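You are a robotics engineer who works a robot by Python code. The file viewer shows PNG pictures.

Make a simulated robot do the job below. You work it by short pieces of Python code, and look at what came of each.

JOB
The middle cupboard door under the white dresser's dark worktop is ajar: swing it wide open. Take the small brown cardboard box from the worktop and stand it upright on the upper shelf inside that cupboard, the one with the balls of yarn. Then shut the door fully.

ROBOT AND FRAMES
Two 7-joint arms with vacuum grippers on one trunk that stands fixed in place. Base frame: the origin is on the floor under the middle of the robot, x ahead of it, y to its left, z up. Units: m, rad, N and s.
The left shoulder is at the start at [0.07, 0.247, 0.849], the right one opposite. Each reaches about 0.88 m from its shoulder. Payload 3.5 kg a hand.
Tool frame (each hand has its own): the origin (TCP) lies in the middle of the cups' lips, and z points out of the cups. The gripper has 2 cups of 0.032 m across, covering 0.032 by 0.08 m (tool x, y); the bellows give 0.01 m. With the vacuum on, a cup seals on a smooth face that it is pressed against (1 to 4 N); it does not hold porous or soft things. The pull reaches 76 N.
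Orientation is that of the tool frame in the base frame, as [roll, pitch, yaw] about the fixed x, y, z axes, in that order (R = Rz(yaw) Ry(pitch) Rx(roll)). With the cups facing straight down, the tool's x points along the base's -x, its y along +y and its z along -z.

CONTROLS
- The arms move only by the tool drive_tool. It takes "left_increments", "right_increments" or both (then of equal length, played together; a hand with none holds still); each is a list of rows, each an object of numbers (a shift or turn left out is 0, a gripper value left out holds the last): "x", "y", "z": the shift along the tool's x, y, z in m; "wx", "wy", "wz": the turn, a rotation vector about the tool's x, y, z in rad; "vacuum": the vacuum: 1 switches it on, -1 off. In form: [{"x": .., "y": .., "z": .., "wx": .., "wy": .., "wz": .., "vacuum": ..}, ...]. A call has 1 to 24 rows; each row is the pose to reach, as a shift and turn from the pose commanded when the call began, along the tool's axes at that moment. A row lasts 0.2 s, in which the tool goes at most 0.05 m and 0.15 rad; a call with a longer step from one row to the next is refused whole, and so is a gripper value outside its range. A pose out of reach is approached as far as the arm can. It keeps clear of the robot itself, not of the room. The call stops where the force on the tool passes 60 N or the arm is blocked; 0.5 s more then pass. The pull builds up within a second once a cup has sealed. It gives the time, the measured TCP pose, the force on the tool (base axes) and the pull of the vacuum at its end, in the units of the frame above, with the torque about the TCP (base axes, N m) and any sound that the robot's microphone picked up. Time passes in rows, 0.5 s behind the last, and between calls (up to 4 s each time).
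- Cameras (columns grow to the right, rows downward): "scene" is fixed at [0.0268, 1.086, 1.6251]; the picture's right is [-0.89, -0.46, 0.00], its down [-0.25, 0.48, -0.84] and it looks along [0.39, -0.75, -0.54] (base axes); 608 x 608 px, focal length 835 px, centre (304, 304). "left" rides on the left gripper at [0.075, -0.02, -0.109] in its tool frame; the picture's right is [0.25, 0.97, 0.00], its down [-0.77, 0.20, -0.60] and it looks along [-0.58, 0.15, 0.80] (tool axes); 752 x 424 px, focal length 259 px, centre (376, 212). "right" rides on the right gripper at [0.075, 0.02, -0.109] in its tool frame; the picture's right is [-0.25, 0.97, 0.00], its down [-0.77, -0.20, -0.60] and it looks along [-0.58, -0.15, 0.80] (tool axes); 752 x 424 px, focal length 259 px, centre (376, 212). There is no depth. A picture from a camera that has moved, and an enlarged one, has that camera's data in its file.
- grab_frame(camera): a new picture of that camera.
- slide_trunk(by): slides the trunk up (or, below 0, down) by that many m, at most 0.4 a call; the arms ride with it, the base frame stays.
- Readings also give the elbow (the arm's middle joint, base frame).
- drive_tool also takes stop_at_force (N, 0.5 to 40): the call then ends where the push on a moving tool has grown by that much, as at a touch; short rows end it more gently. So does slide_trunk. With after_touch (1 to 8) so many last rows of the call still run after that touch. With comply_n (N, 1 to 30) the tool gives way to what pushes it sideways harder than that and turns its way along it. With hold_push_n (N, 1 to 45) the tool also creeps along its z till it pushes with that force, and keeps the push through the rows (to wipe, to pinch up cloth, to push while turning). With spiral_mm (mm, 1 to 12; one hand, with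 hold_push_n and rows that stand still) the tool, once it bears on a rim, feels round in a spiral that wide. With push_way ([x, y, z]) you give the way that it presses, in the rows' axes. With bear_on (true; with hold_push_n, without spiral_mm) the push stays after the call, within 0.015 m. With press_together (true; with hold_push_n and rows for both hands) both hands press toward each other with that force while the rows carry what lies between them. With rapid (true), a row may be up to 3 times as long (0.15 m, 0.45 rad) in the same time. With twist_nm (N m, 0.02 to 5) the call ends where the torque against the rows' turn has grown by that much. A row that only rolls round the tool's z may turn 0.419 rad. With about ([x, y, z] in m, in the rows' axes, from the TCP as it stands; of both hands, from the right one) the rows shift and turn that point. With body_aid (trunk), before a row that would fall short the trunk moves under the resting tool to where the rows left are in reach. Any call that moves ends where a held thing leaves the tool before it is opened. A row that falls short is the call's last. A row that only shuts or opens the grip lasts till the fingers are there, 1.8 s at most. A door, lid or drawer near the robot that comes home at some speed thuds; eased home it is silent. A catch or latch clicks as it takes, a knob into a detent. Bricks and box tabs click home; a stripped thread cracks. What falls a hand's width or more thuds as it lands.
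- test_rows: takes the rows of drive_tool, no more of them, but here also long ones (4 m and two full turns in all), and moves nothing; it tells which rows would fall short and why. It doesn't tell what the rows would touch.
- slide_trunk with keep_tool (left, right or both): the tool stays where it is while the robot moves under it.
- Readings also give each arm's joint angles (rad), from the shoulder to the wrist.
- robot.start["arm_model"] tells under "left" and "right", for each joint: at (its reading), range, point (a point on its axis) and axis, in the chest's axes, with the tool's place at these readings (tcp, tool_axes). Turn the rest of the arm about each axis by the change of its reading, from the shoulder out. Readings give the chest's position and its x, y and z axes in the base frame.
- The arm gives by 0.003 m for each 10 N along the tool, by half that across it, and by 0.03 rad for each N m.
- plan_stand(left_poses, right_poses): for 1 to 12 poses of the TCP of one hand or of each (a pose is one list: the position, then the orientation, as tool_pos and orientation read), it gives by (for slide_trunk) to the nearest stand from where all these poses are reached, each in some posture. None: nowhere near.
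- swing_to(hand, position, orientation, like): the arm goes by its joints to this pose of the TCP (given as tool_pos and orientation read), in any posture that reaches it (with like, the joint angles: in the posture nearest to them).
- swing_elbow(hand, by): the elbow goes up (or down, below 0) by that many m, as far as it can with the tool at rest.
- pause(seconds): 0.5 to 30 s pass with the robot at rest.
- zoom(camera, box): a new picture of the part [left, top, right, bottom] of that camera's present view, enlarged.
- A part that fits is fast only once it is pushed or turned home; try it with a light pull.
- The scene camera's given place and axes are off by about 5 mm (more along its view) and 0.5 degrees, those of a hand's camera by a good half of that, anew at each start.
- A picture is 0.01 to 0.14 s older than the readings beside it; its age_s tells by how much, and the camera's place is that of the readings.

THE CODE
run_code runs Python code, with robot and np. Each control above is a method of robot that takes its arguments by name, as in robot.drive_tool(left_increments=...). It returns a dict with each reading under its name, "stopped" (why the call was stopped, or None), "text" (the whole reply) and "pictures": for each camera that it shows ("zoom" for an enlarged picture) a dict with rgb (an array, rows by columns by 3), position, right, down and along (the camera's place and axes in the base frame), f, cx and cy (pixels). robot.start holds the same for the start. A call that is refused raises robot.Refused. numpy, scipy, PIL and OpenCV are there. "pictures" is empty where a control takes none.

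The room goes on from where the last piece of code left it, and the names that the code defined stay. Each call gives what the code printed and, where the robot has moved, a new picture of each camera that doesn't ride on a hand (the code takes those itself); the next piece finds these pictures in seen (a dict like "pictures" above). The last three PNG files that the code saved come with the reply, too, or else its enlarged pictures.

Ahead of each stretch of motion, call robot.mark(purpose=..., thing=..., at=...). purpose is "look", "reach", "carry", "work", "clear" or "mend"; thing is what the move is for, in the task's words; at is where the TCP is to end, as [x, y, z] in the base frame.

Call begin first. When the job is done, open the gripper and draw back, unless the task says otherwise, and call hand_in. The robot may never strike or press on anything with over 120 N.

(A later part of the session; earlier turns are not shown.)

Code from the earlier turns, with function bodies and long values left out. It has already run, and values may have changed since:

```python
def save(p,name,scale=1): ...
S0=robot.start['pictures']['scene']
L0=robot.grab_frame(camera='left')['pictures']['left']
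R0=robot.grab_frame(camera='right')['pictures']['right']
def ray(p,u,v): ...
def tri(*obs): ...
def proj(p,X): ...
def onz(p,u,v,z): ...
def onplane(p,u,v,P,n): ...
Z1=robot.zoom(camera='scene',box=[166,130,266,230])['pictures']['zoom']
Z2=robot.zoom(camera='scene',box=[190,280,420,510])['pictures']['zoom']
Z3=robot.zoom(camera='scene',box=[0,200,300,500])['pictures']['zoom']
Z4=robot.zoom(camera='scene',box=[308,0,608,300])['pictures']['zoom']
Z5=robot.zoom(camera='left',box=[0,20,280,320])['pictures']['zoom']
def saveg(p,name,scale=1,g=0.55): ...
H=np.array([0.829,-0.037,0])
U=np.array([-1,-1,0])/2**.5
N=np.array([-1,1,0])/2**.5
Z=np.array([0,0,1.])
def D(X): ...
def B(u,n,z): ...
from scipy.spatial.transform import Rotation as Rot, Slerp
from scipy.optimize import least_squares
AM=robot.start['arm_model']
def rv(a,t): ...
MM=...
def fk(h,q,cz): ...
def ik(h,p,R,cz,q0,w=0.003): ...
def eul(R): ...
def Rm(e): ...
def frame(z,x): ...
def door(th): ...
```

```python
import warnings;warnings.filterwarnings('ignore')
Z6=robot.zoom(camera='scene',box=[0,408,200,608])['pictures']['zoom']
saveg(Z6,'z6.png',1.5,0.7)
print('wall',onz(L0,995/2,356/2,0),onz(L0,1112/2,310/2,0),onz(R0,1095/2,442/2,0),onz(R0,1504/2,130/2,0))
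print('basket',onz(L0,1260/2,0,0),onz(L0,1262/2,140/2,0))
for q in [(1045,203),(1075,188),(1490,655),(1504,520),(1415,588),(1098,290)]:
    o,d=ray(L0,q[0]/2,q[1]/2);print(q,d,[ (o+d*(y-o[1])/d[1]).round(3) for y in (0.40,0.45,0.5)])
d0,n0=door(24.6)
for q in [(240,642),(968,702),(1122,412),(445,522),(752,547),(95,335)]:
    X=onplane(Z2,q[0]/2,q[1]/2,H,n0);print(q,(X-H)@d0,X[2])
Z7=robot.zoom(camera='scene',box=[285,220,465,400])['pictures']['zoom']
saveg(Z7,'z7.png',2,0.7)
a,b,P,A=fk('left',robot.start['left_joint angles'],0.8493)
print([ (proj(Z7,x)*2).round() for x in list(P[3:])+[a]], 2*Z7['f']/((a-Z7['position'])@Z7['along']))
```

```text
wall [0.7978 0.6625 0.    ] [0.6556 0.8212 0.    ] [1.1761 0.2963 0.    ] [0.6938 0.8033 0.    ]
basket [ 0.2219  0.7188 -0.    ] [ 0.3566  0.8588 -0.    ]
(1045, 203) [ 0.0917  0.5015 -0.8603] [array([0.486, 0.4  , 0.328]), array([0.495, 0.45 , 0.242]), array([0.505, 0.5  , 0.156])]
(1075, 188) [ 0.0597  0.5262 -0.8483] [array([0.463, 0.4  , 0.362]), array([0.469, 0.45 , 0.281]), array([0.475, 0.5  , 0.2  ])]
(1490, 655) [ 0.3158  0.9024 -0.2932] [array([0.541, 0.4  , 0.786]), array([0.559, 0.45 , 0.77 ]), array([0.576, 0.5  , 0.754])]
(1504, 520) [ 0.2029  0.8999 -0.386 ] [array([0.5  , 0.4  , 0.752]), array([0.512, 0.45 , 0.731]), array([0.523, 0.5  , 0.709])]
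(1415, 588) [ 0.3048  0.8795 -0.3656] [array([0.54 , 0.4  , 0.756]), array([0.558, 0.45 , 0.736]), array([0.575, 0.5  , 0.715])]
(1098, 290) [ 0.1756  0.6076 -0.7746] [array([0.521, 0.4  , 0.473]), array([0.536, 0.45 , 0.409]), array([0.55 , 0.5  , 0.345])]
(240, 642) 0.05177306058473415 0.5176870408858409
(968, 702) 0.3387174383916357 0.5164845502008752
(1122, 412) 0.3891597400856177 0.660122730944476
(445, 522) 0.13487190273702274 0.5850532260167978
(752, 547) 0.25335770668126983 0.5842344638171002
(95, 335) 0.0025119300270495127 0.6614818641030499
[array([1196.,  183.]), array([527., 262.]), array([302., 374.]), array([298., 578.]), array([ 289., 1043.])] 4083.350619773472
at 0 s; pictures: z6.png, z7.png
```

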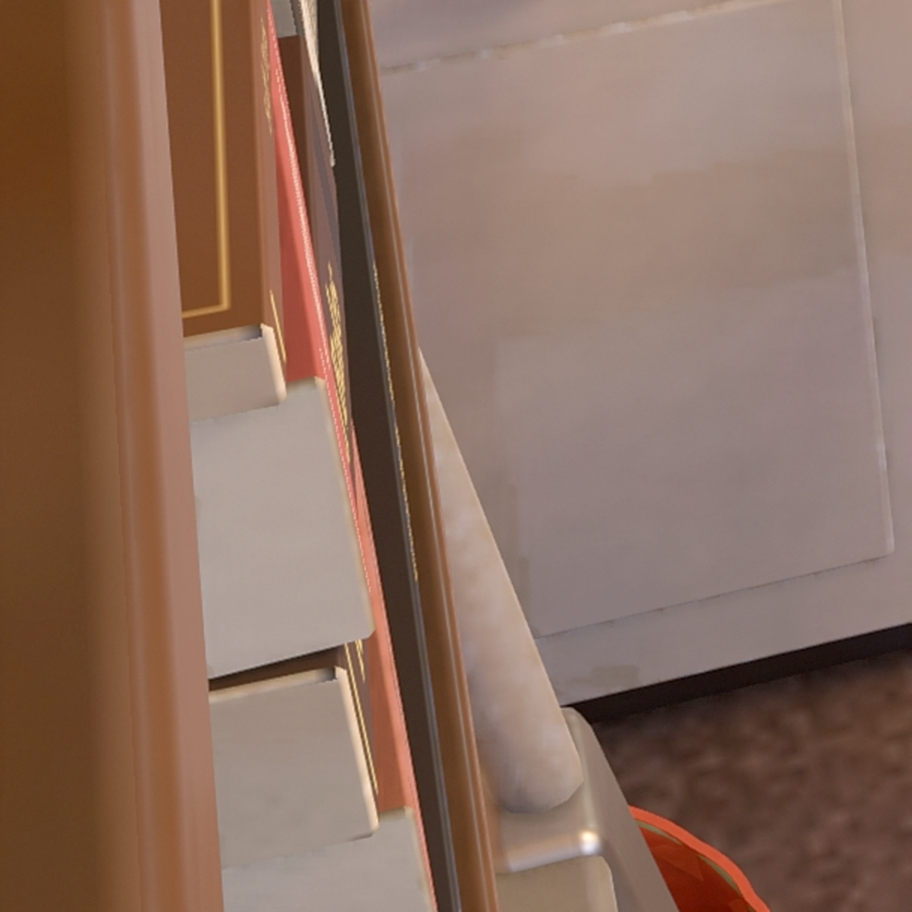

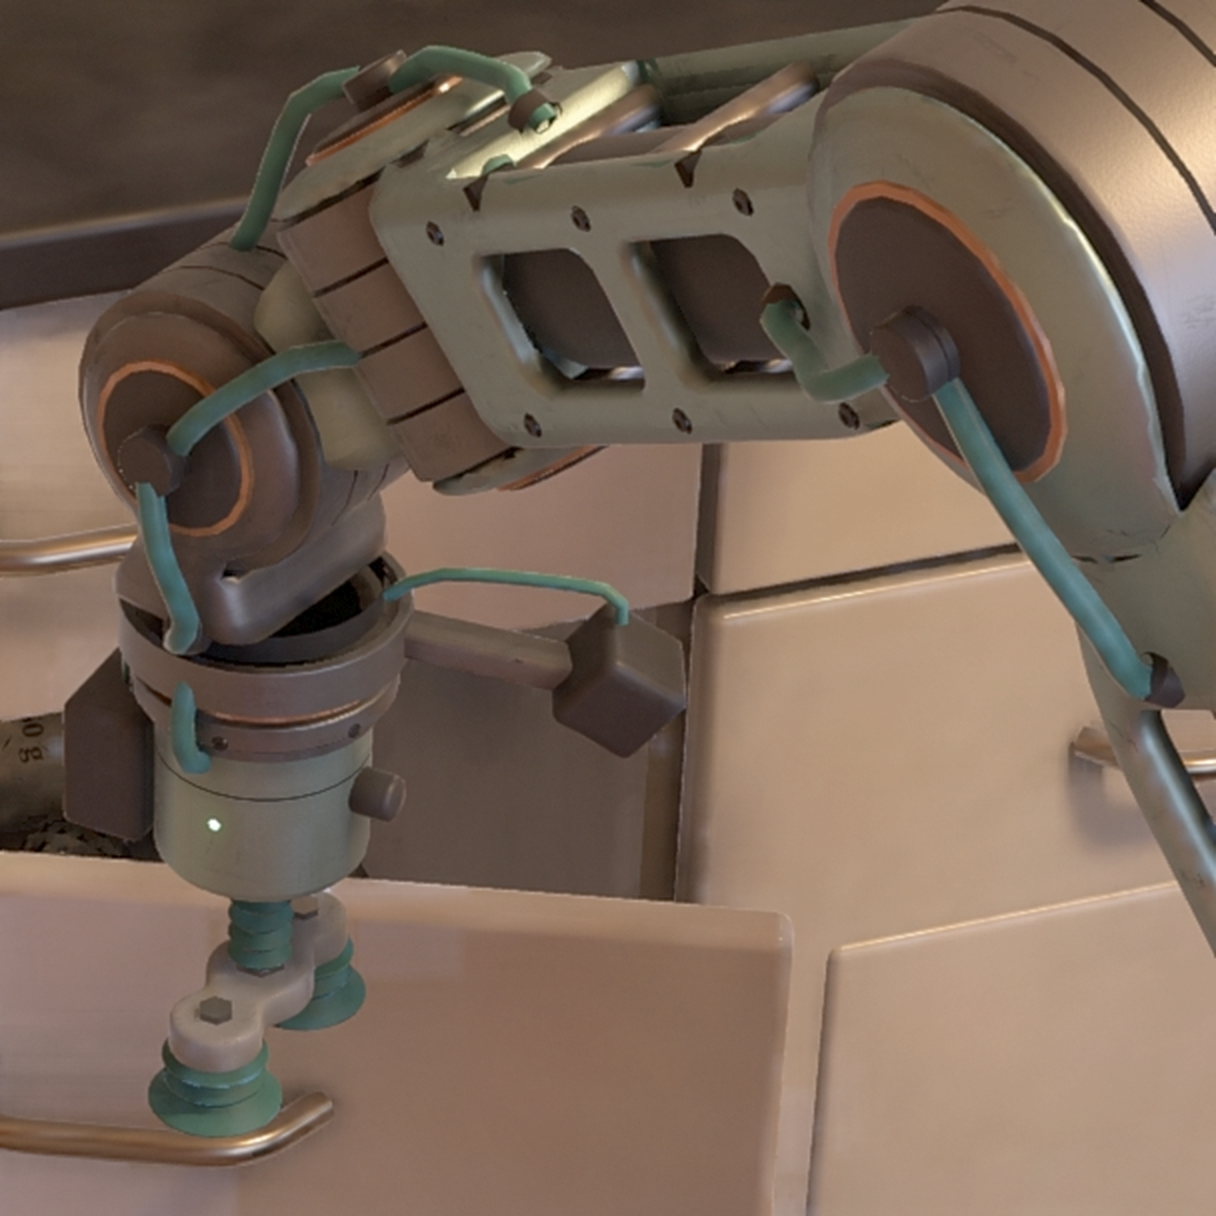

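```python
from scipy.interpolate import CubicSpline, BSpline
print('vac handle',tri((Z6,535/1.5,815/1.5),(L0,1540/2,610/2)))
def cyl(c,r,z0,z1,n=16,m=4): return np.array([[c[0]+r*np.cos(a),c[1]+r*np.sin(a),z] for a in np.linspace(0,2*np.pi,n,endpoint=False) for z in np.linspace(z0,z1,m)])
def gcloud(h):
    s=-1 if h=='left' else 1
    return np.r_[cyl((0,.024),.016,0,-.012),cyl((0,-.024),.016,0,-.012),cyl((0,.024),.013,-.012,-.03),cyl((0,-.024),.013,-.012,-.03),cyl((0,0),.027,-.055,-.1),cyl((0,0),.036,-.1,-.135),cyl((0,0),.042,-.135,-.22),cyl((-.036,0),.016,-.055,-.1),cyl((.085,s*.023),.02,-.1,-.14)]
GC={h:gcloud(h) for h in MM}
CMD={h:(np.array(robot.start[h+'_tool_pos']),Rm(robot.start[h+'_orientation'])) for h in MM}
LAST=robot.start
def rows(h,poses,vac=None):
    p0,R0_=CMD[h];out=[]
    for i,(p,R) in enumerate(poses):
        d=R0_.T@(p-p0);w=Rot.from_matrix(R0_.T@R).as_rotvec()
        r=dict(zip(('x','y','z','wx','wy','wz'),map(float,np.r_[d,w])))
        if vac and i in vac: r['vacuum']=vac[i]
        out.append(r)
    return out
def meas(h,r=None):
    r=r or LAST;return np.array(r[h+'_tool_pos']),Rm(r[h+'_orientation'])
def go(h,poses,vac=None,**kw):
    global LAST
    r=robot.drive_tool(**{h+'_increments':rows(h,poses,vac)},**kw);LAST=r
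    m=meas(h)
    CMD[h]=poses[-1] if (not r['stopped'] and np.linalg.norm(m[0]-poses[-1][0])<0.004) else m
    print(r['text']);print('err',m[0]-poses[-1][0],Rot.from_matrix(m[1]@poses[-1][1].T).as_rotvec());return r
def ease(n,a=0.3):
    t=(np.arange(400)+.5)/400;v=np.minimum(1,np.minimum(t,1-t)/a);v=np.sin(v*np.pi/2)**1.5;s=np.r_[0,np.cumsum(v)];s/=s[-1]
    return np.interp(np.arange(1,n+1)/n,np.linspace(0,1,401),s)
def curve(ctrl,s):
    c=np.array(ctrl,float);k=min(3,len(c)-1);t=np.r_[[0]*k,np.linspace(0,1,len(c)-k+1),[1]*k]
    P=BSpline(t,c,k)(np.linspace(0,1,500));L=np.r_[0,np.cumsum(np.linalg.norm(np.diff(P,axis=0),axis=1))]
    return np.array([np.interp(s*L[-1],L,P[:,i]) for i in range(3)]).T
def slerp(Ra,Rb,t): return Rot.from_rotvec(Rot.from_matrix(Rb@Ra.T).as_rotvec()*t).as_matrix()@Ra
def sm(t): t=np.clip(t,0,1);return t*t*(3-2*t)
def steps(h,poses):
    q=[CMD[h]]+list(poses)
    return max(np.linalg.norm(a[0]-b[0]) for a,b in zip(q,q[1:])),max(Rot.from_matrix(a[1]@b[1].T).magnitude() for a,b in zip(q,q[1:]))
def hd(a): return np.array([np.cos(np.radians(a)),np.sin(np.radians(a)),0])
def hook(th,gap,head,tilt=20,r=0.335,z=0.622):
    d,n=door(th);R=rv(np.cross(Z,n),np.radians(tilt))@frame(-Z,hd(head))
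    g=GC['left']@R.T;e=(g[g[:,2]+z<0.663]@n).max()
    return H+r*d-(0.019+e+gap)*n+z*Z,R
pH,RH=hook(24.6,0.014,168)
print(pH,D(pH),RH)
p0,Rs=CMD['left'];s=ease(17)
P=curve([p0,p0+[0.015,-0.15,-0.015],pH+[0,-0.003,0.135],pH+[0,-0.003,0.07],pH],s)
reach=[(p,slerp(Rs,RH,sm(t/0.75))) for p,t in zip(P,s)]
gr=GC['right']@CMD['right'][1].T+CMD['right'][0]
from scipy.spatial.distance import cdist
def doordist(g,th):
    d,n=door(th);q=np.c_[(g-H)@d,(g-H)@n,g[:,2]];return np.linalg.norm(np.maximum(0,np.maximum([0,-.019,.09]-q,q-[.392,0,.663])),axis=1).min()
for p,R in reach:
    g=GC['left']@R.T+p;print(p,'door %.3f front %.3f right %.3f'%(doordist(g,24.6),((g-H)@N).min(),cdist(g,gr).min()))
print(steps('left',reach));print(robot.test_rows(left_increments=rows('left',reach))['text'])
```

```text
vac handle (array([0.5683, 0.5609, 0.729 ]), [0.0055, 0.0055])
[ 0.5409 -0.2234  0.622 ] [0.3355 0.0719 0.622 ] [[-0.9669  0.2257  0.1192]
 [ 0.1776  0.9304 -0.3206]
 [-0.1833 -0.2888 -0.9397]]
[0.4996 0.0877 0.7849] door 0.228 front 0.279 right 0.271
[0.5006 0.0777 0.7839] door 0.220 front 0.271 right 0.261
[0.5026 0.0584 0.782 ] door 0.203 front 0.257 right 0.244
[0.5055 0.0311 0.7793] door 0.181 front 0.237 right 0.220
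[ 0.5092 -0.0011  0.7761] door 0.158 front 0.213 right 0.195
[ 0.5131 -0.0342  0.7726] door 0.137 front 0.189 right 0.171
[ 0.5172 -0.0674  0.7689] door 0.120 front 0.165 right 0.148
[ 0.5216 -0.1004  0.7646] door 0.110 front 0.141 right 0.126
[ 0.5263 -0.1332  0.7591] door 0.097 front 0.116 right 0.104
[ 0.5312 -0.1655  0.7513] door 0.079 front 0.092 right 0.083
[ 0.536  -0.1958  0.738 ] door 0.063 front 0.068 right 0.063
[ 0.5395 -0.2172  0.713 ] door 0.041 front 0.050 right 0.047
[ 0.5407 -0.2239  0.6814] door 0.023 front 0.045 right 0.044
[ 0.5409 -0.2245  0.6538] door 0.017 front 0.044 right 0.046
[ 0.5409 -0.2239  0.6343] door 0.014 front 0.044 right 0.048
[ 0.5409 -0.2235  0.6243] door 0.012 front 0.045 right 0.051
[ 0.5409 -0.2234  0.622 ] door 0.012 front 0.045 right 0.051
(np.float64(0.03358159128543449), 0.06444779089621266)
every row is in reach
at 0 s; pictures: scene
```

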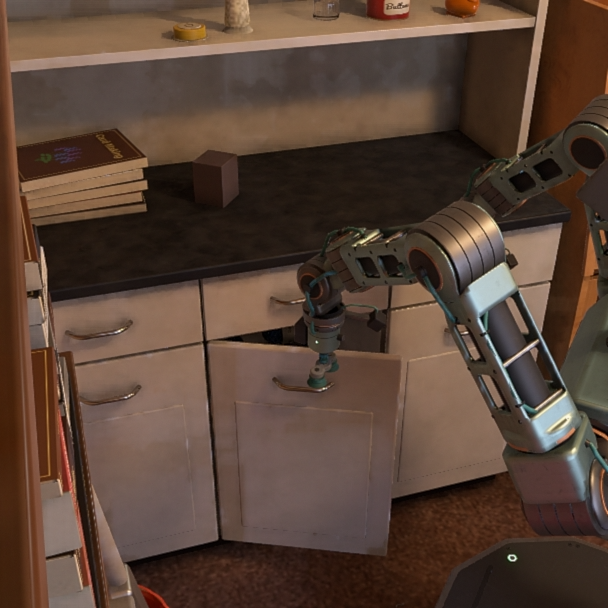

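```python
pH,RH=hook(24.6,0.018,168)
P=curve([p0,p0+[0.015,-0.15,-0.015],pH+[0,-0.003,0.135],pH+[0,-0.003,0.07],pH],s)
reach=[(p,slerp(Rs,RH,sm(t/0.75))) for p,t in zip(P,s)]
robot.mark(purpose='reach',thing='middle cupboard door',at=pH.tolist())
go('left',reach)
L1=robot.grab_frame(camera='left')['pictures']['left'];R1=robot.grab_frame(camera='right')['pictures']['right']
saveg(L1,'l1.png',2,0.7);saveg(R1,'r1.png',2,0.7)
```

```text
time: 4.6
left_tool_pos: [0.5434, -0.2276, 0.6223]
left_orientation: [-2.842, 0.186, 2.959]
left_ft_force: [0.6, -0.4, 0.1]
left_torque: [0.02, -0.01, 0.02]
left_pull: 0.0
left_joint angles: [1.88, -0.393, 1.08, 1.04, 0.798, -0.428, -0.129]
left_elbow: [0.3787, 0.0857, 0.9307]
right_tool_pos: [0.3749, -0.2651, 0.7645]
right_orientation: [3.141, 0.001, 3.14]
right_ft_force: [-0.1, 0.7, 0.5]
right_torque: [-0.02, -0.01, -0.01]
right_pull: 0.0
right_joint angles: [2.957, -0.291, -0.337, 2.353, -0.428, -0.658, -0.024]
right_elbow: [0.1624, -0.1528, 1.1824]
left joints allow a turn about the tool's z of: [0.175, -3.665]
trunk travel left (down, up): [-0.345, 0.495]
chest position: [-0.0003, -0.0011, 0.8484]
chest axes: [[1.0, 0.0, -0.0001], [0.0, 1.0, 0.0001], [0.0001, -0.0001, 1.0]]
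err [ 0.0011 -0.0004  0.0003] [-0.0017 -0.0014 -0.0012]
at 5 s; pictures: scene, l1.png, r1.png
```

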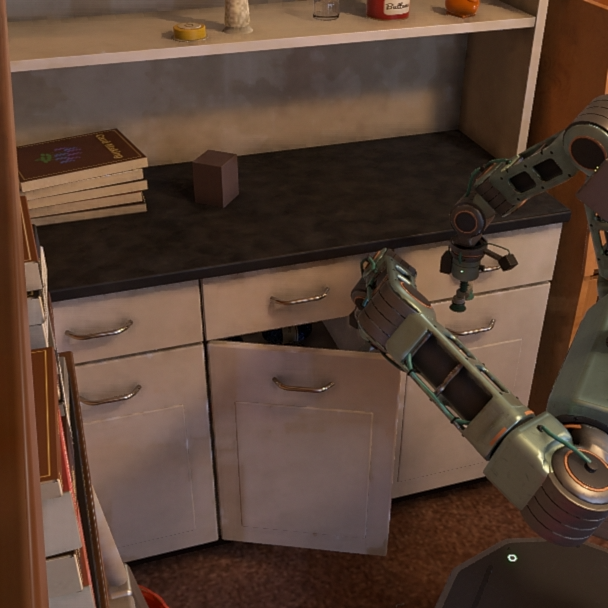

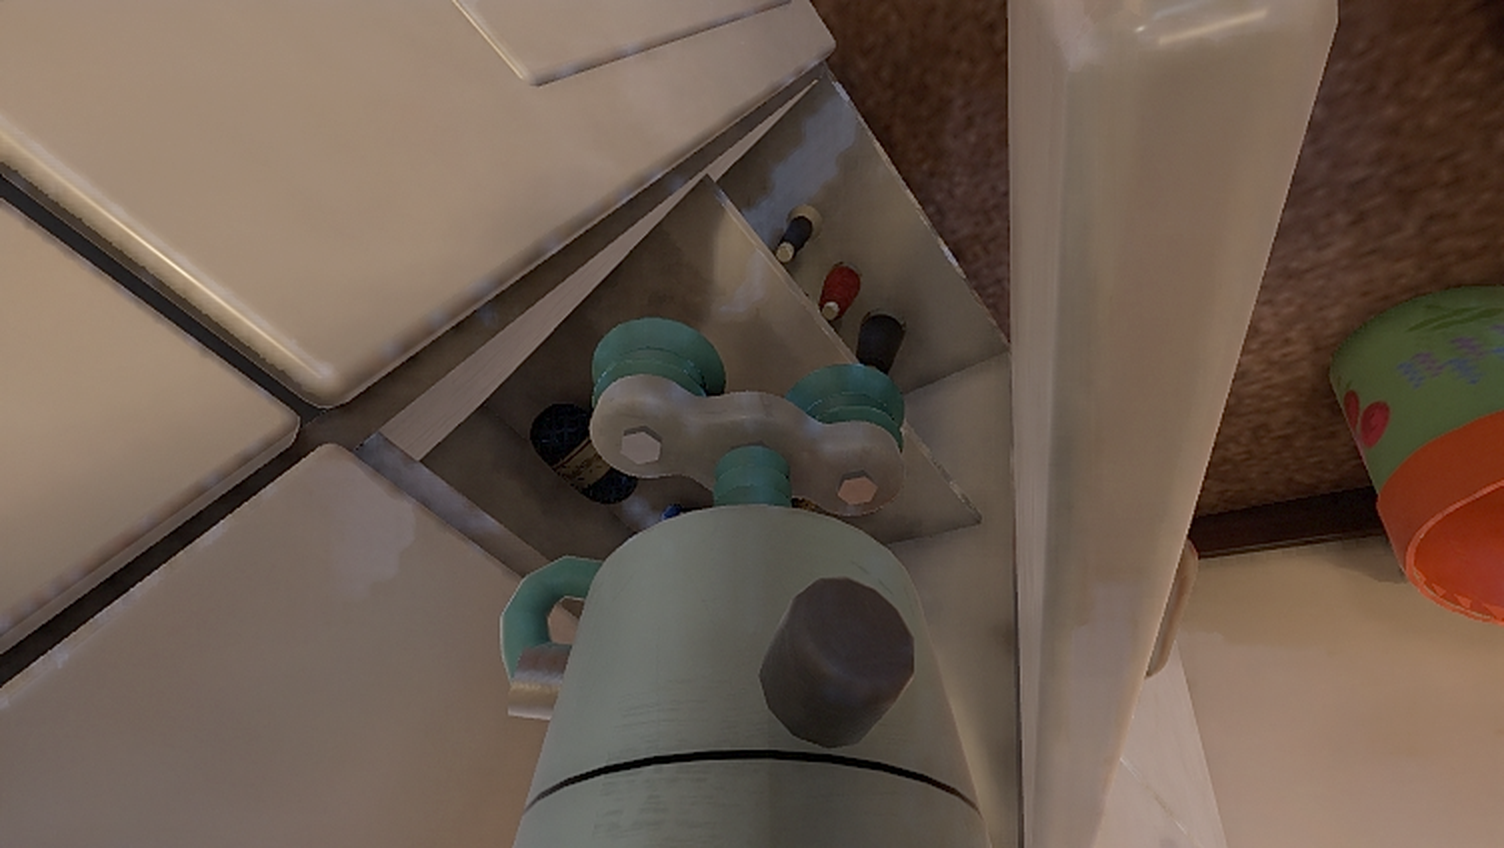

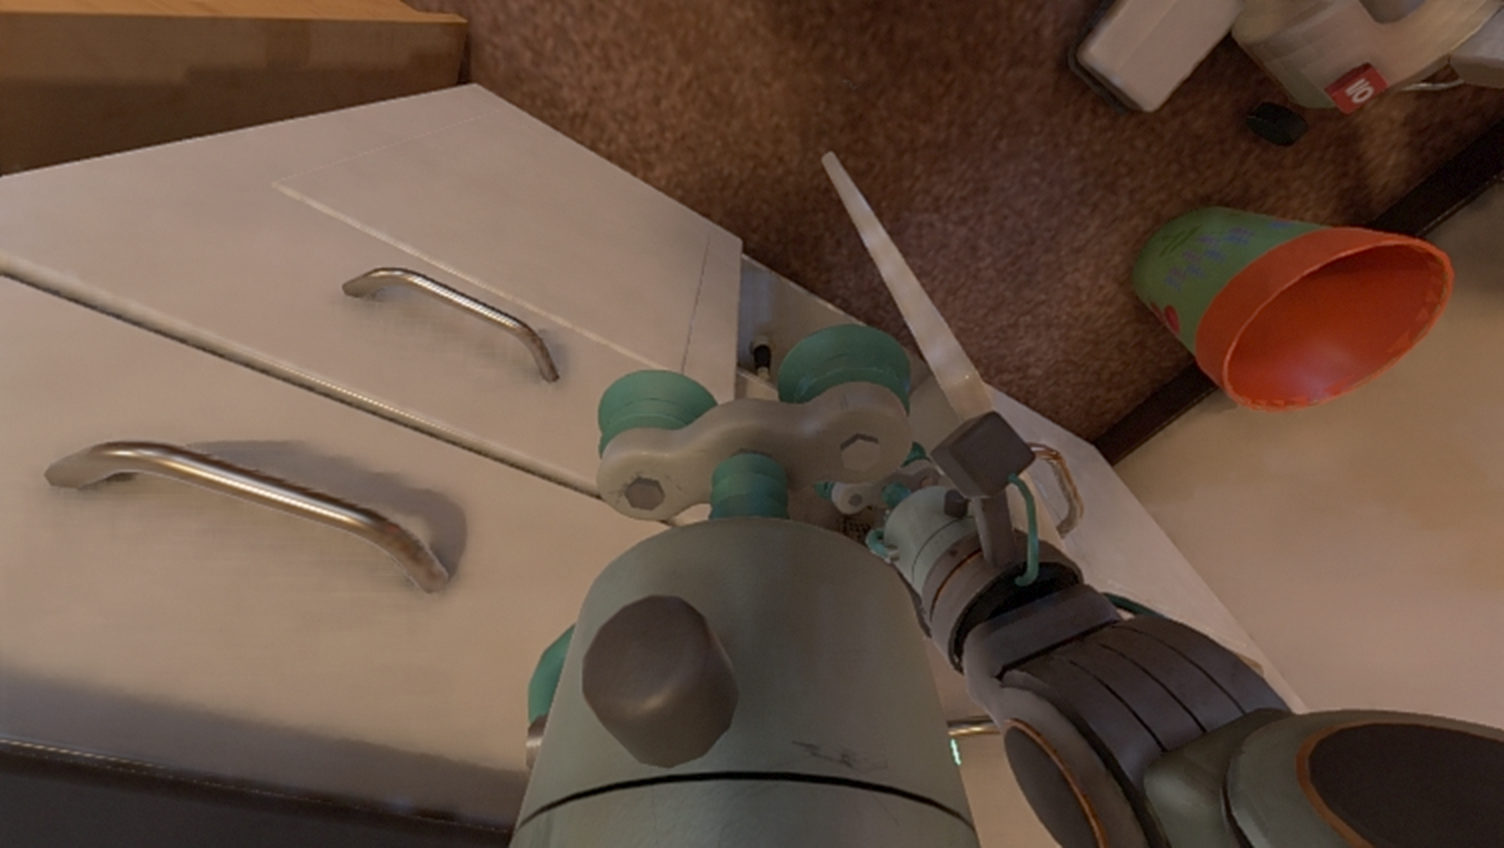

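```python
print('door top edge',[ (round(((onz(L1,u/2,v/2,0.661)-H)@d0),4),round((onz(L1,u/2,v/2,0.661)-H)@n0,4)) for u,v in [(1065,100),(1335,30),(1040,800),(1108,800)]])
th0=24.6-np.degrees(0.018/0.335)
s=ease(24,0.35)
def hk(th): return hook(th,0,np.interp(th,[th0,98],[168,130]))
sweep=[hk(th0+(88-th0)*t) for t in s]
print(np.linalg.norm(hk(th0)[0]-CMD['left'][0]),steps('left',sweep))
t=robot.test_rows(left_increments=rows('left',sweep))['text'];print(t)
if t.startswith('every row'):
    robot.mark(purpose='work',thing='middle cupboard door',at=hk(97)[0].tolist())
    r=go('left',sweep)
    if not r['stopped'] and np.linalg.norm(r['left_ft_force'])<10:
        r=go('left',[hk(a) for a in (91,94,97)],stop_at_force=8)
    L2=robot.grab_frame(camera='left')['pictures']['left'];R2=robot.grab_frame(camera='right')['pictures']['right']
    saveg(L2,'l2.png',2,0.6);saveg(R2,'r2.png',2,0.6)
```

```text
door top edge [(np.float64(0.3955), np.float64(-0.0139)), (np.float64(0.3955), np.float64(0.0024)), (np.float64(0.2244), np.float64(-0.0137)), (np.float64(0.2371), np.float64(0.0009))]
0.0037652813120810976 (np.float64(0.023778549735232943), 0.038884688324275614)
every row is in reach
time: 9.6
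left_tool_pos: [0.5411, 0.1423, 0.6223]
left_orientation: [-2.792, 0.019, 2.359]
left_ft_force: [0.9, 0.4, 0.8]
left_torque: [0.01, -0.02, -0.01]
left_pull: 0.1
left_joint angles: [2.058, 0.354, 0.77, 1.578, 0.745, -0.757, -1.056]
left_elbow: [0.3821, 0.3514, 0.9896]
right_tool_pos: [0.3749, -0.2651, 0.7645]
right_orientation: [3.141, 0.001, 3.14]
right_ft_force: [-0.7, -0.4, -0.2]
right_torque: [0.02, -0.04, -0.02]
right_pull: 0.0
right_joint angles: [2.958, -0.291, -0.337, 2.353, -0.428, -0.66, -0.024]
right_elbow: [0.1624, -0.1528, 1.1824]
left joints allow a turn about the tool's z of: [2.793, -4.363]
trunk travel left (down, up): [-0.345, 0.495]
chest position: [-0.0003, -0.001, 0.8481]
chest axes: [[1.0, 0.0, -0.0002], [0.0, 1.0, 0.0], [0.0002, 0.0, 1.0]]
err [ 0.0008 -0.0024  0.0003] [-0.0054 -0.0044  0.0012]
time: 12.2
left_tool_pos: [0.5754, 0.1863, 0.6226]
left_orientation: [-2.791, -0.012, 2.273]
left_ft_force: [0.4, -0.3, -0.5]
left_torque: [0.05, 0.03, -0.02]
left_pull: 0.1
left_joint angles: [2.058, 0.29, 0.627, 1.393, 0.74, -0.929, -1.262]
left_elbow: [0.3887, 0.3295, 0.99]
right_tool_pos: [0.375, -0.2651, 0.7644]
right_orientation: [3.141, 0.001, 3.14]
right_ft_force: [-0.2, -0.8, 0.3]
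right_torque: [0.0, 0.0, 0.01]
right_pull: 0.0
right_joint angles: [2.958, -0.291, -0.337, 2.353, -0.428, -0.658, -0.024]
right_elbow: [0.1624, -0.1528, 1.1824]
left joints allow a turn about the tool's z of: [2.967, -4.538]
trunk travel left (down, up): [-0.345, 0.495]
chest position: [-0.0002, -0.0011, 0.8481]
chest axes: [[1.0, 0.0, -0.0003], [0.0, 1.0, 0.0001], [0.0003, -0.0001, 1.0]]
err [ 0.0031 -0.0013  0.0006] [-0.0034 -0.0005 -0.002 ]
at 12 s; pictures: scene, l2.png, r2.png
```

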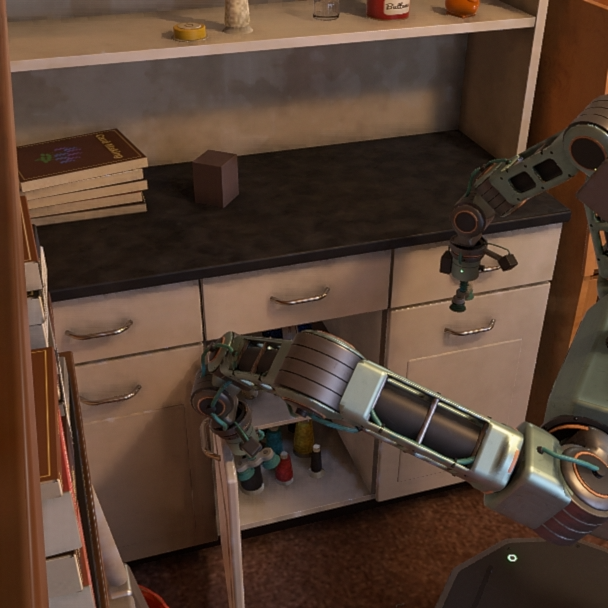

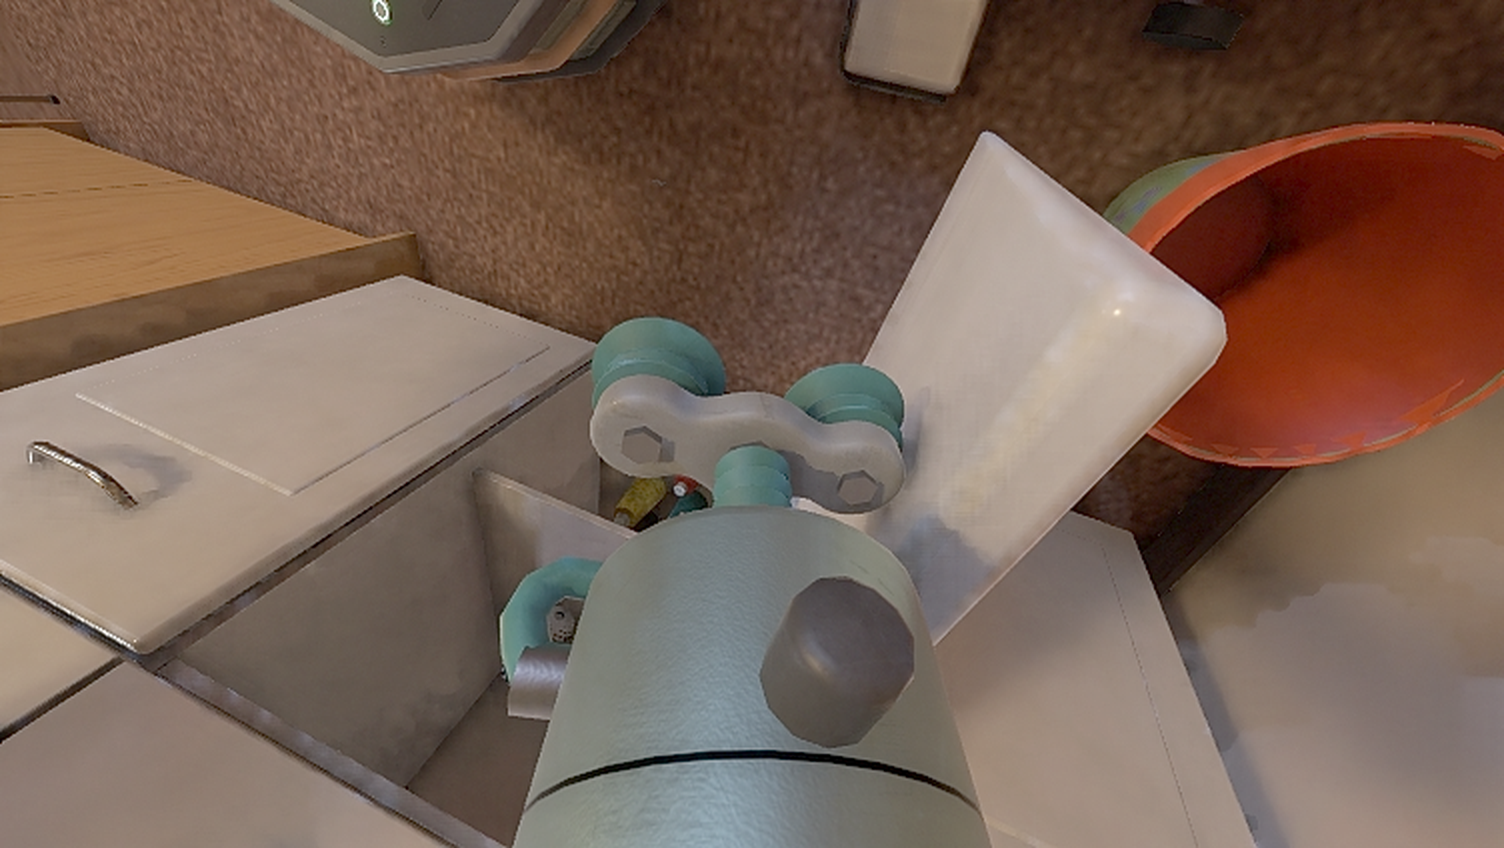

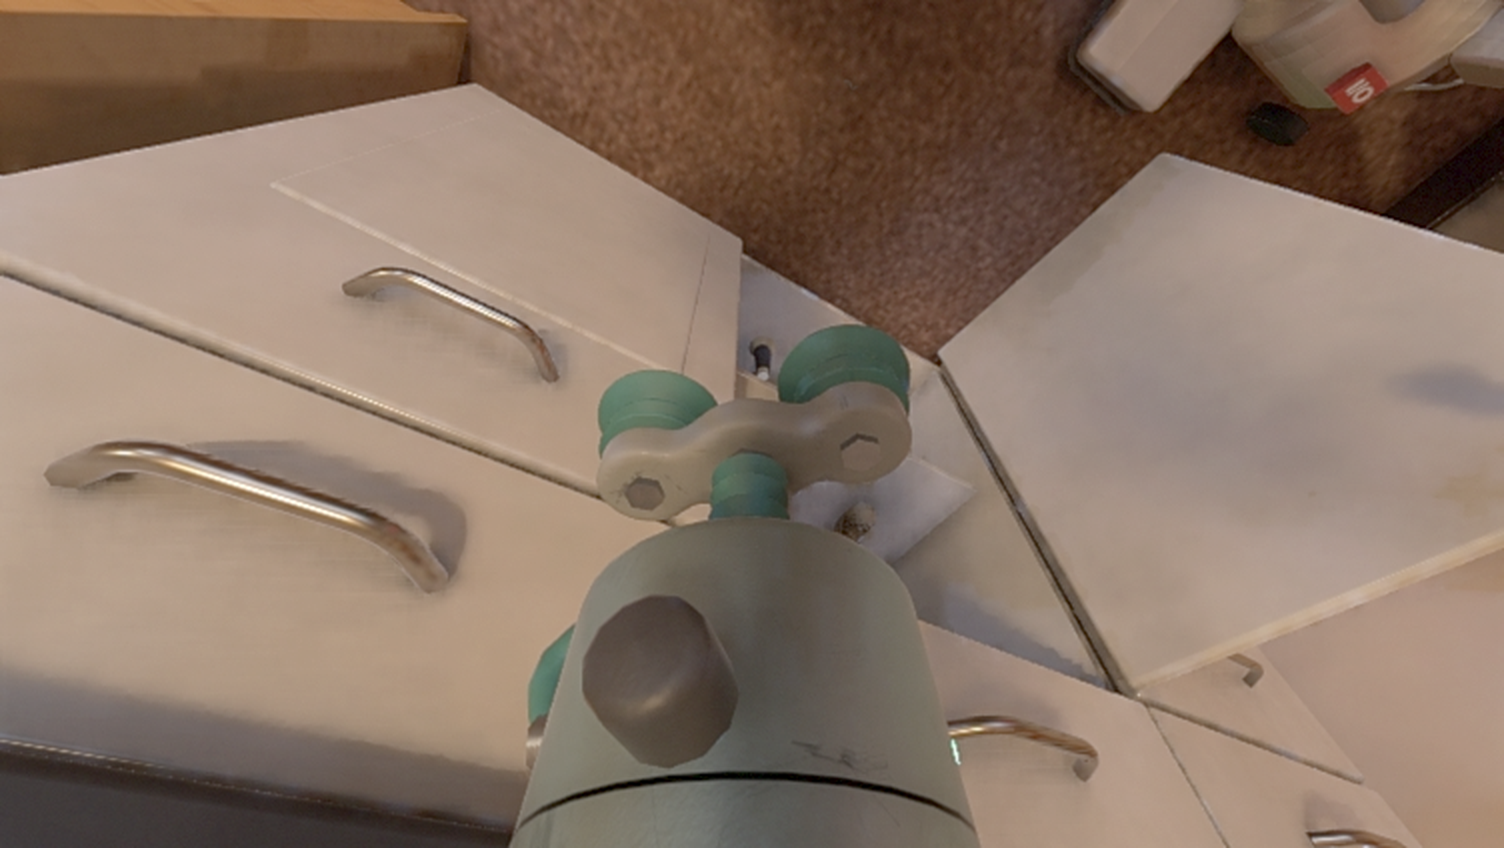

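```python
a=tri((L1,708/2,176/2),(L2,476/2,477/2));print('shelf front right',a,D(a[0]))
a=tri((L1,981/2,519/2),(R2,973/2,489/2));print('shelf front left',a,D(a[0]))
S2=seen['scene']
a=tri((L2,985/2,132/2),(R2,1165/2,153/2));print('door free bottom inner',a,D(a[0]))
print('door top outer',D(onz(L2,1226/2,335/2,0.66)))
a=tri((L1,787/2,252/2),(S2,316.5,447));print('spool',a,D(a[0]))
qR=np.array(LAST['right_joint angles'])
def boxR(yaw,roll,side=-1):
    z=hd(yaw);l=np.cross(Z,z);return frame(z,side*l*np.cos(np.radians(roll))+Z*np.sin(np.radians(roll)))
for cz in (0.90,0.95,1.0,1.05):
  for side in (-1,1):
    q=qR.copy();pa,Ra=CMD['right'];pa=pa+[0,0,cz-0.849];pb=np.array([0.92,-0.29,0.897]);Rb=boxR(5,28,side)
    for t in np.linspace(0,1,15)[1:]:
        q,e=ik('right',pa+(pb-pa)*t,slerp(Ra,Rb,min(1,t*1.5)),cz,q)
    _,_,P,A=fk('right',q,cz);print(cz,side,round(e,4),q.round(2),'elbow',P[3],'j5',P[4],A[4],'j6',A[5])
print(robot.plan_stand(right_poses=[[0.92,-0.29,0.897]+eul(boxR(5,28))])['text'])
print(robot.plan_stand(right_poses=[list(B(0.25,-0.09,0.44))+eul(boxR(-25,28))])['text'])
```

```text
shelf front right (array([ 0.5839, -0.3466,  0.3707]), [0.005, 0.005]) [ 0.3922 -0.0456  0.3707]
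shelf front left (array([ 0.825 , -0.0868,  0.3928]), [0.0016, 0.0016]) [ 0.038  -0.0323  0.3928]
door free bottom inner (array([0.5699, 0.2654, 0.0897]), [0.0011, 0.0011]) [-0.0306  0.3971  0.0897]
door top outer [-0.0406  0.394   0.66  ]
spool (array([ 0.7212, -0.3324,  0.1867]), [0.0073, 0.0073]) [ 0.2851 -0.1327  0.1867]
0.9 -1 0.0 [ 1.88 -0.1  -0.61  0.76 -0.19  0.49 -1.53] elbow [ 0.418  -0.2275  0.9839] j5 [ 0.661  -0.294   0.9287] [-0.4334 -0.4841 -0.7601] j6 [ 0.0752 -0.86    0.5048]
0.9 1 0.0 [ 1.9   0.26  0.38  0.76 -0.19  0.32  1.54] elbow [ 0.409  -0.3272  0.9843] j5 [ 0.6582 -0.3248  0.9179] [-0.3498  0.4391 -0.8276] j6 [ 0.0758 -0.8672 -0.4922]
0.95 -1 0.0 [ 1.79 -0.11 -0.62  0.74 -0.13  0.55 -1.5 ] elbow [ 0.4238 -0.2261  1.0034] j5 [ 0.663  -0.2907  0.9313] [-0.4822 -0.4984 -0.7205] j6 [ 0.0737 -0.8426  0.5334]
0.95 1 0.0 [ 1.8   0.27  0.42  0.73 -0.24  0.36  1.49] elbow [ 0.4149 -0.3298  1.0014] j5 [ 0.6596 -0.3275  0.9199] [-0.3941  0.4737 -0.7876] j6 [ 0.0733 -0.838  -0.5407]
1.0 -1 0.0001 [ 1.68 -0.1  -0.64  0.69 -0.07  0.58 -1.44] elbow [ 0.4276 -0.228   1.016 ] j5 [ 0.664  -0.2876  0.9319] [-0.5072 -0.5275 -0.6815] j6 [ 0.0712 -0.8138  0.5768]
1.0 1 0.0001 [ 1.68  0.27  0.46  0.66 -0.28  0.38  1.44] elbow [ 0.419  -0.3276  1.0116] j5 [ 0.6602 -0.3292  0.9203] [-0.4132  0.5031 -0.7591] j6 [ 0.0711 -0.8132 -0.5777]
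1.05 -1 0.0001 [ 1.55 -0.08 -0.68  0.56  0.01  0.58 -1.38] elbow [ 0.427  -0.2363  1.0201] j5 [ 0.6636 -0.2857  0.93  ] [-0.499  -0.5715 -0.6514] j6 [ 0.0678 -0.7752  0.6281]
1.05 1 0.0001 [ 1.54  0.24  0.5   0.51 -0.32  0.36  1.43] elbow [ 0.4193 -0.3173  1.012 ] j5 [ 0.6596 -0.3289  0.9189] [-0.3971  0.5219 -0.7549] j6 [ 0.0702 -0.8029 -0.592 ]
by: None
by: -0.2
at 12 s; pictures: scene
```

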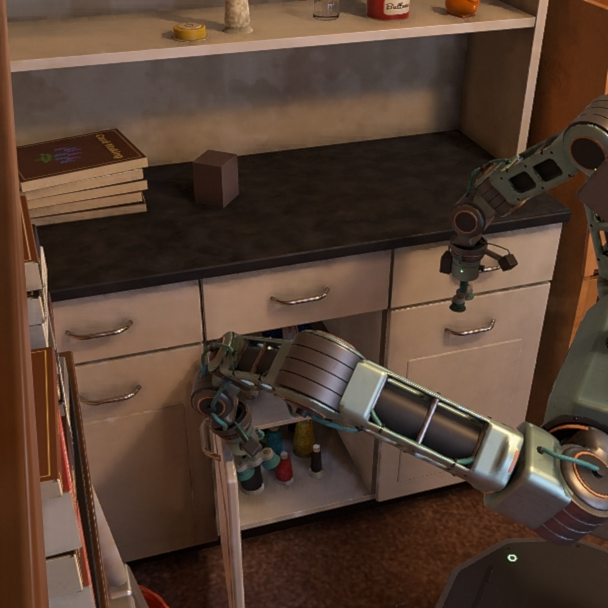

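```python
for x,z in [(0.92,0.897),(0.91,0.897),(0.90,0.897),(0.88,0.897),(0.85,0.897),(0.92,1.0),(0.8,0.897)]:
    print(x,z,[robot.plan_stand(right_poses=[[x,-0.29,z]+eul(boxR(5,28,sd))])['text'] for sd in (-1,1)])
for x in (0.90,0.92,0.93,0.94,0.95):
    print(x,robot.test_rows(right_increments=rows('right',[(np.array([0.6,-0.3,0.95]),boxR(5,28)),(np.array([x,-0.29,0.897]),boxR(5,28))]))['text'])
```

```text
0.92 0.897 ['by: None', 'by: None']
0.91 0.897 ['by: 0.0', 'by: 0.0']
0.9 0.897 ['by: 0.0', 'by: 0.0']
0.88 0.897 ['by: 0.0', 'by: 0.0']
0.85 0.897 ['by: 0.0', 'by: 0.0']
0.92 1.0 ['by: None', 'by: None']
0.8 0.897 ['by: 0.0', 'by: 0.0']
0.9 right hand would fall short: row 1, 2 (row 1: the arm would meet the robot's body; short by 0.289 m and 2.409 rad; another posture of the arm reaches the last pose; with body_aid the robot looks for a place from which the rows are in reach)
0.92 right hand would fall short: row 1, 2 (row 1: the arm would meet the robot's body; short by 0.289 m and 2.409 rad; another posture of the arm reaches the last pose; with body_aid the robot looks for a place from which the rows are in reach)
0.93 right hand would fall short: row 1, 2 (row 1: the arm would meet the robot's body; short by 0.289 m and 2.409 rad; another posture of the arm reaches the last pose; with body_aid the robot looks for a place from which the rows are in reach)
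0.94 right hand would fall short: row 1, 2 (row 1: the arm would meet the robot's body; short by 0.289 m and 2.409 rad; another posture of the arm reaches the last pose; with body_aid the robot looks for a place from which the rows are in reach)
0.95 right hand would fall short: row 1, 2 (row 1: the arm would meet the robot's body; short by 0.289 m and 2.409 rad; another posture of the arm reaches the last pose; with body_aid the robot looks for a place from which the rows are in reach)
at 12 s; pictures: scene
```

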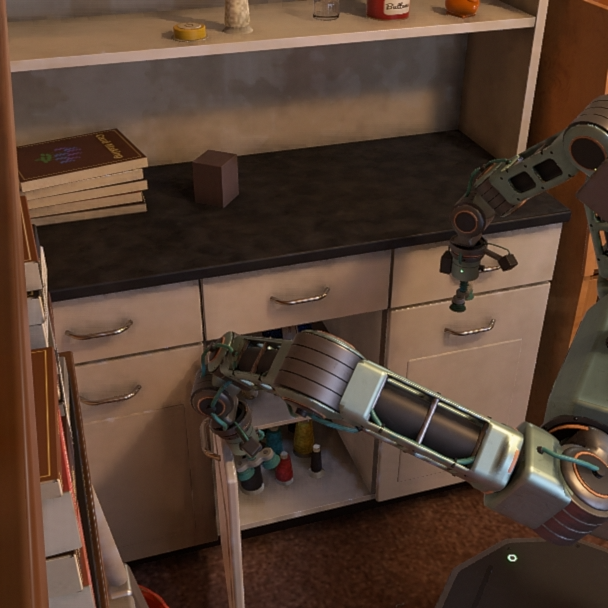

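```python
pa,Ra=CMD['right']
def T(h,poses): return robot.test_rows(**{h+'_increments':rows(h,poses)})['text']
print('fwd',T('right',[(pa+[0.1,0,0.05],Ra)]))
print('up',T('right',[(pa+[0.0,0,0.05],Ra)]))
print('pitch',T('right',[(np.array([0.6,-0.28,0.93]),boxR(5,-90,1))]))
for x in (0.90,0.92,0.93,0.94,0.95):
    print(x,T('right',[(np.array([0.6,-0.3,0.92]),boxR(5,15,1)),(np.array([x,-0.29,0.897]),boxR(5,15,1))]))
for x in (0.90,0.92,0.93,0.94):
    print('as if trunk +0.1',x,T('right',[(np.array([0.6,-0.3,0.82]),boxR(5,15,1)),(np.array([x,-0.29,0.797]),boxR(5,15,1))]))
```

```text
fwd every row is in reach
up right hand would fall short: row 1 (row 1: the arm would meet the robot's body; short by 0.044 m and 0.0 rad; another posture of the arm reaches the last pose; with body_aid the robot looks for a place from which the rows are in reach)
pitch right hand would fall short: row 1 (row 1: the arm would meet the robot's body; short by 0.271 m and 1.518 rad; another posture of the arm reaches the last pose; with body_aid the robot looks for a place from which the rows are in reach)
0.9 every row is in reach
0.92 every row is in reach
0.93 every row is in reach
0.94 every row is in reach
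0.95 right hand would fall short: row 2 (row 2: the arm is stretched; short by 0.003 m and 0.0 rad; another posture of the arm reaches the last pose; with body_aid the robot looks for a place from which the rows are in reach)
as if trunk +0.1 0.9 every row is in reach
as if trunk +0.1 0.92 every row is in reach
as if trunk +0.1 0.93 every row is in reach
as if trunk +0.1 0.94 every row is in reach
at 12 s; pictures: scene
```

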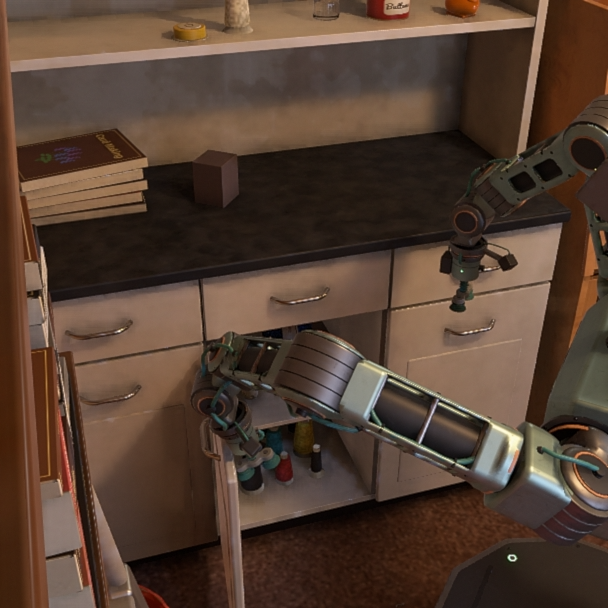

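```python
THO=95.9
def push(th,gap,tilt,r=0.345,z=0.60,dh=0):
    d,n=door(th);R=rv(np.cross(Z,n),np.radians(tilt))@frame(-Z,hd(225-th+dh))
    g=GC['left']@R.T;e=(g@n).min()
    return H+r*d+(gap-e)*n+z*Z,R
pP,RP=push(THO,0.025,14,z=0.78)
p0,Rs=CMD['left'];d,n=door(THO);s=ease(11,0.35)
P=curve([p0,p0-0.012*n+0.05*Z,p0-0.008*n+0.125*Z,pP],s)
hop=[(p,slerp(Rs,RP,sm(t))) for p,t in zip(P,s)]
print([round(doordist(GC['left']@R.T+p,THO),3) for p,R in hop],pP,steps('left',hop))
t=T('left',hop);print(t)
if t.startswith('every'):
    robot.mark(purpose='clear',thing='middle cupboard door',at=pP.tolist())
    go('left',hop)
    L3=robot.grab_frame(camera='left')['pictures']['left'];saveg(L3,'l3.png',2,0.6)
    Z8=robot.zoom(camera='scene',box=[190,300,420,530])['pictures']['zoom'];saveg(Z8,'z8.png',2,0.6)
```

```text
[np.float64(0.0), np.float64(0.0), np.float64(0.001), np.float64(0.014), np.float64(0.041), np.float64(0.066), np.float64(0.089), np.float64(0.109), np.float64(0.121), np.float64(0.128), np.float64(0.129)] [0.6609 0.271  0.78  ] (np.float64(0.029848478080473573), 0.02120566998187551)
every row is in reach
time: 14.8
left_tool_pos: [0.6616, 0.2703, 0.7777]
left_orientation: [-2.891, 0.001, 2.258]
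left_ft_force: [-0.1, 0.4, 0.1]
left_torque: [-0.02, 0.01, -0.01]
left_pull: 0.1
left_joint angles: [2.173, 0.103, 0.206, 0.881, 0.646, -1.473, -1.468]
left_elbow: [0.381, 0.2751, 1.0271]
right_tool_pos: [0.3749, -0.265, 0.7645]
right_orientation: [3.141, 0.001, 3.14]
right_ft_force: [-0.7, -0.3, 0.1]
right_torque: [-0.02, 0.03, 0.03]
right_pull: 0.1
right_joint angles: [2.958, -0.291, -0.337, 2.353, -0.428, -0.658, -0.024]
right_elbow: [0.1624, -0.1528, 1.1824]
left joints allow a turn about the tool's z of: [3.316, -1.222]
trunk travel left (down, up): [-0.345, 0.495]
chest position: [-0.0003, -0.001, 0.8481]
chest axes: [[1.0, 0.0, -0.0002], [0.0, 1.0, 0.0], [0.0002, 0.0, 1.0]]
err [ 0.0007 -0.0007 -0.0023] [-0.0047  0.0042  0.0048]
at 15 s; pictures: scene, l3.png, z8.png
```

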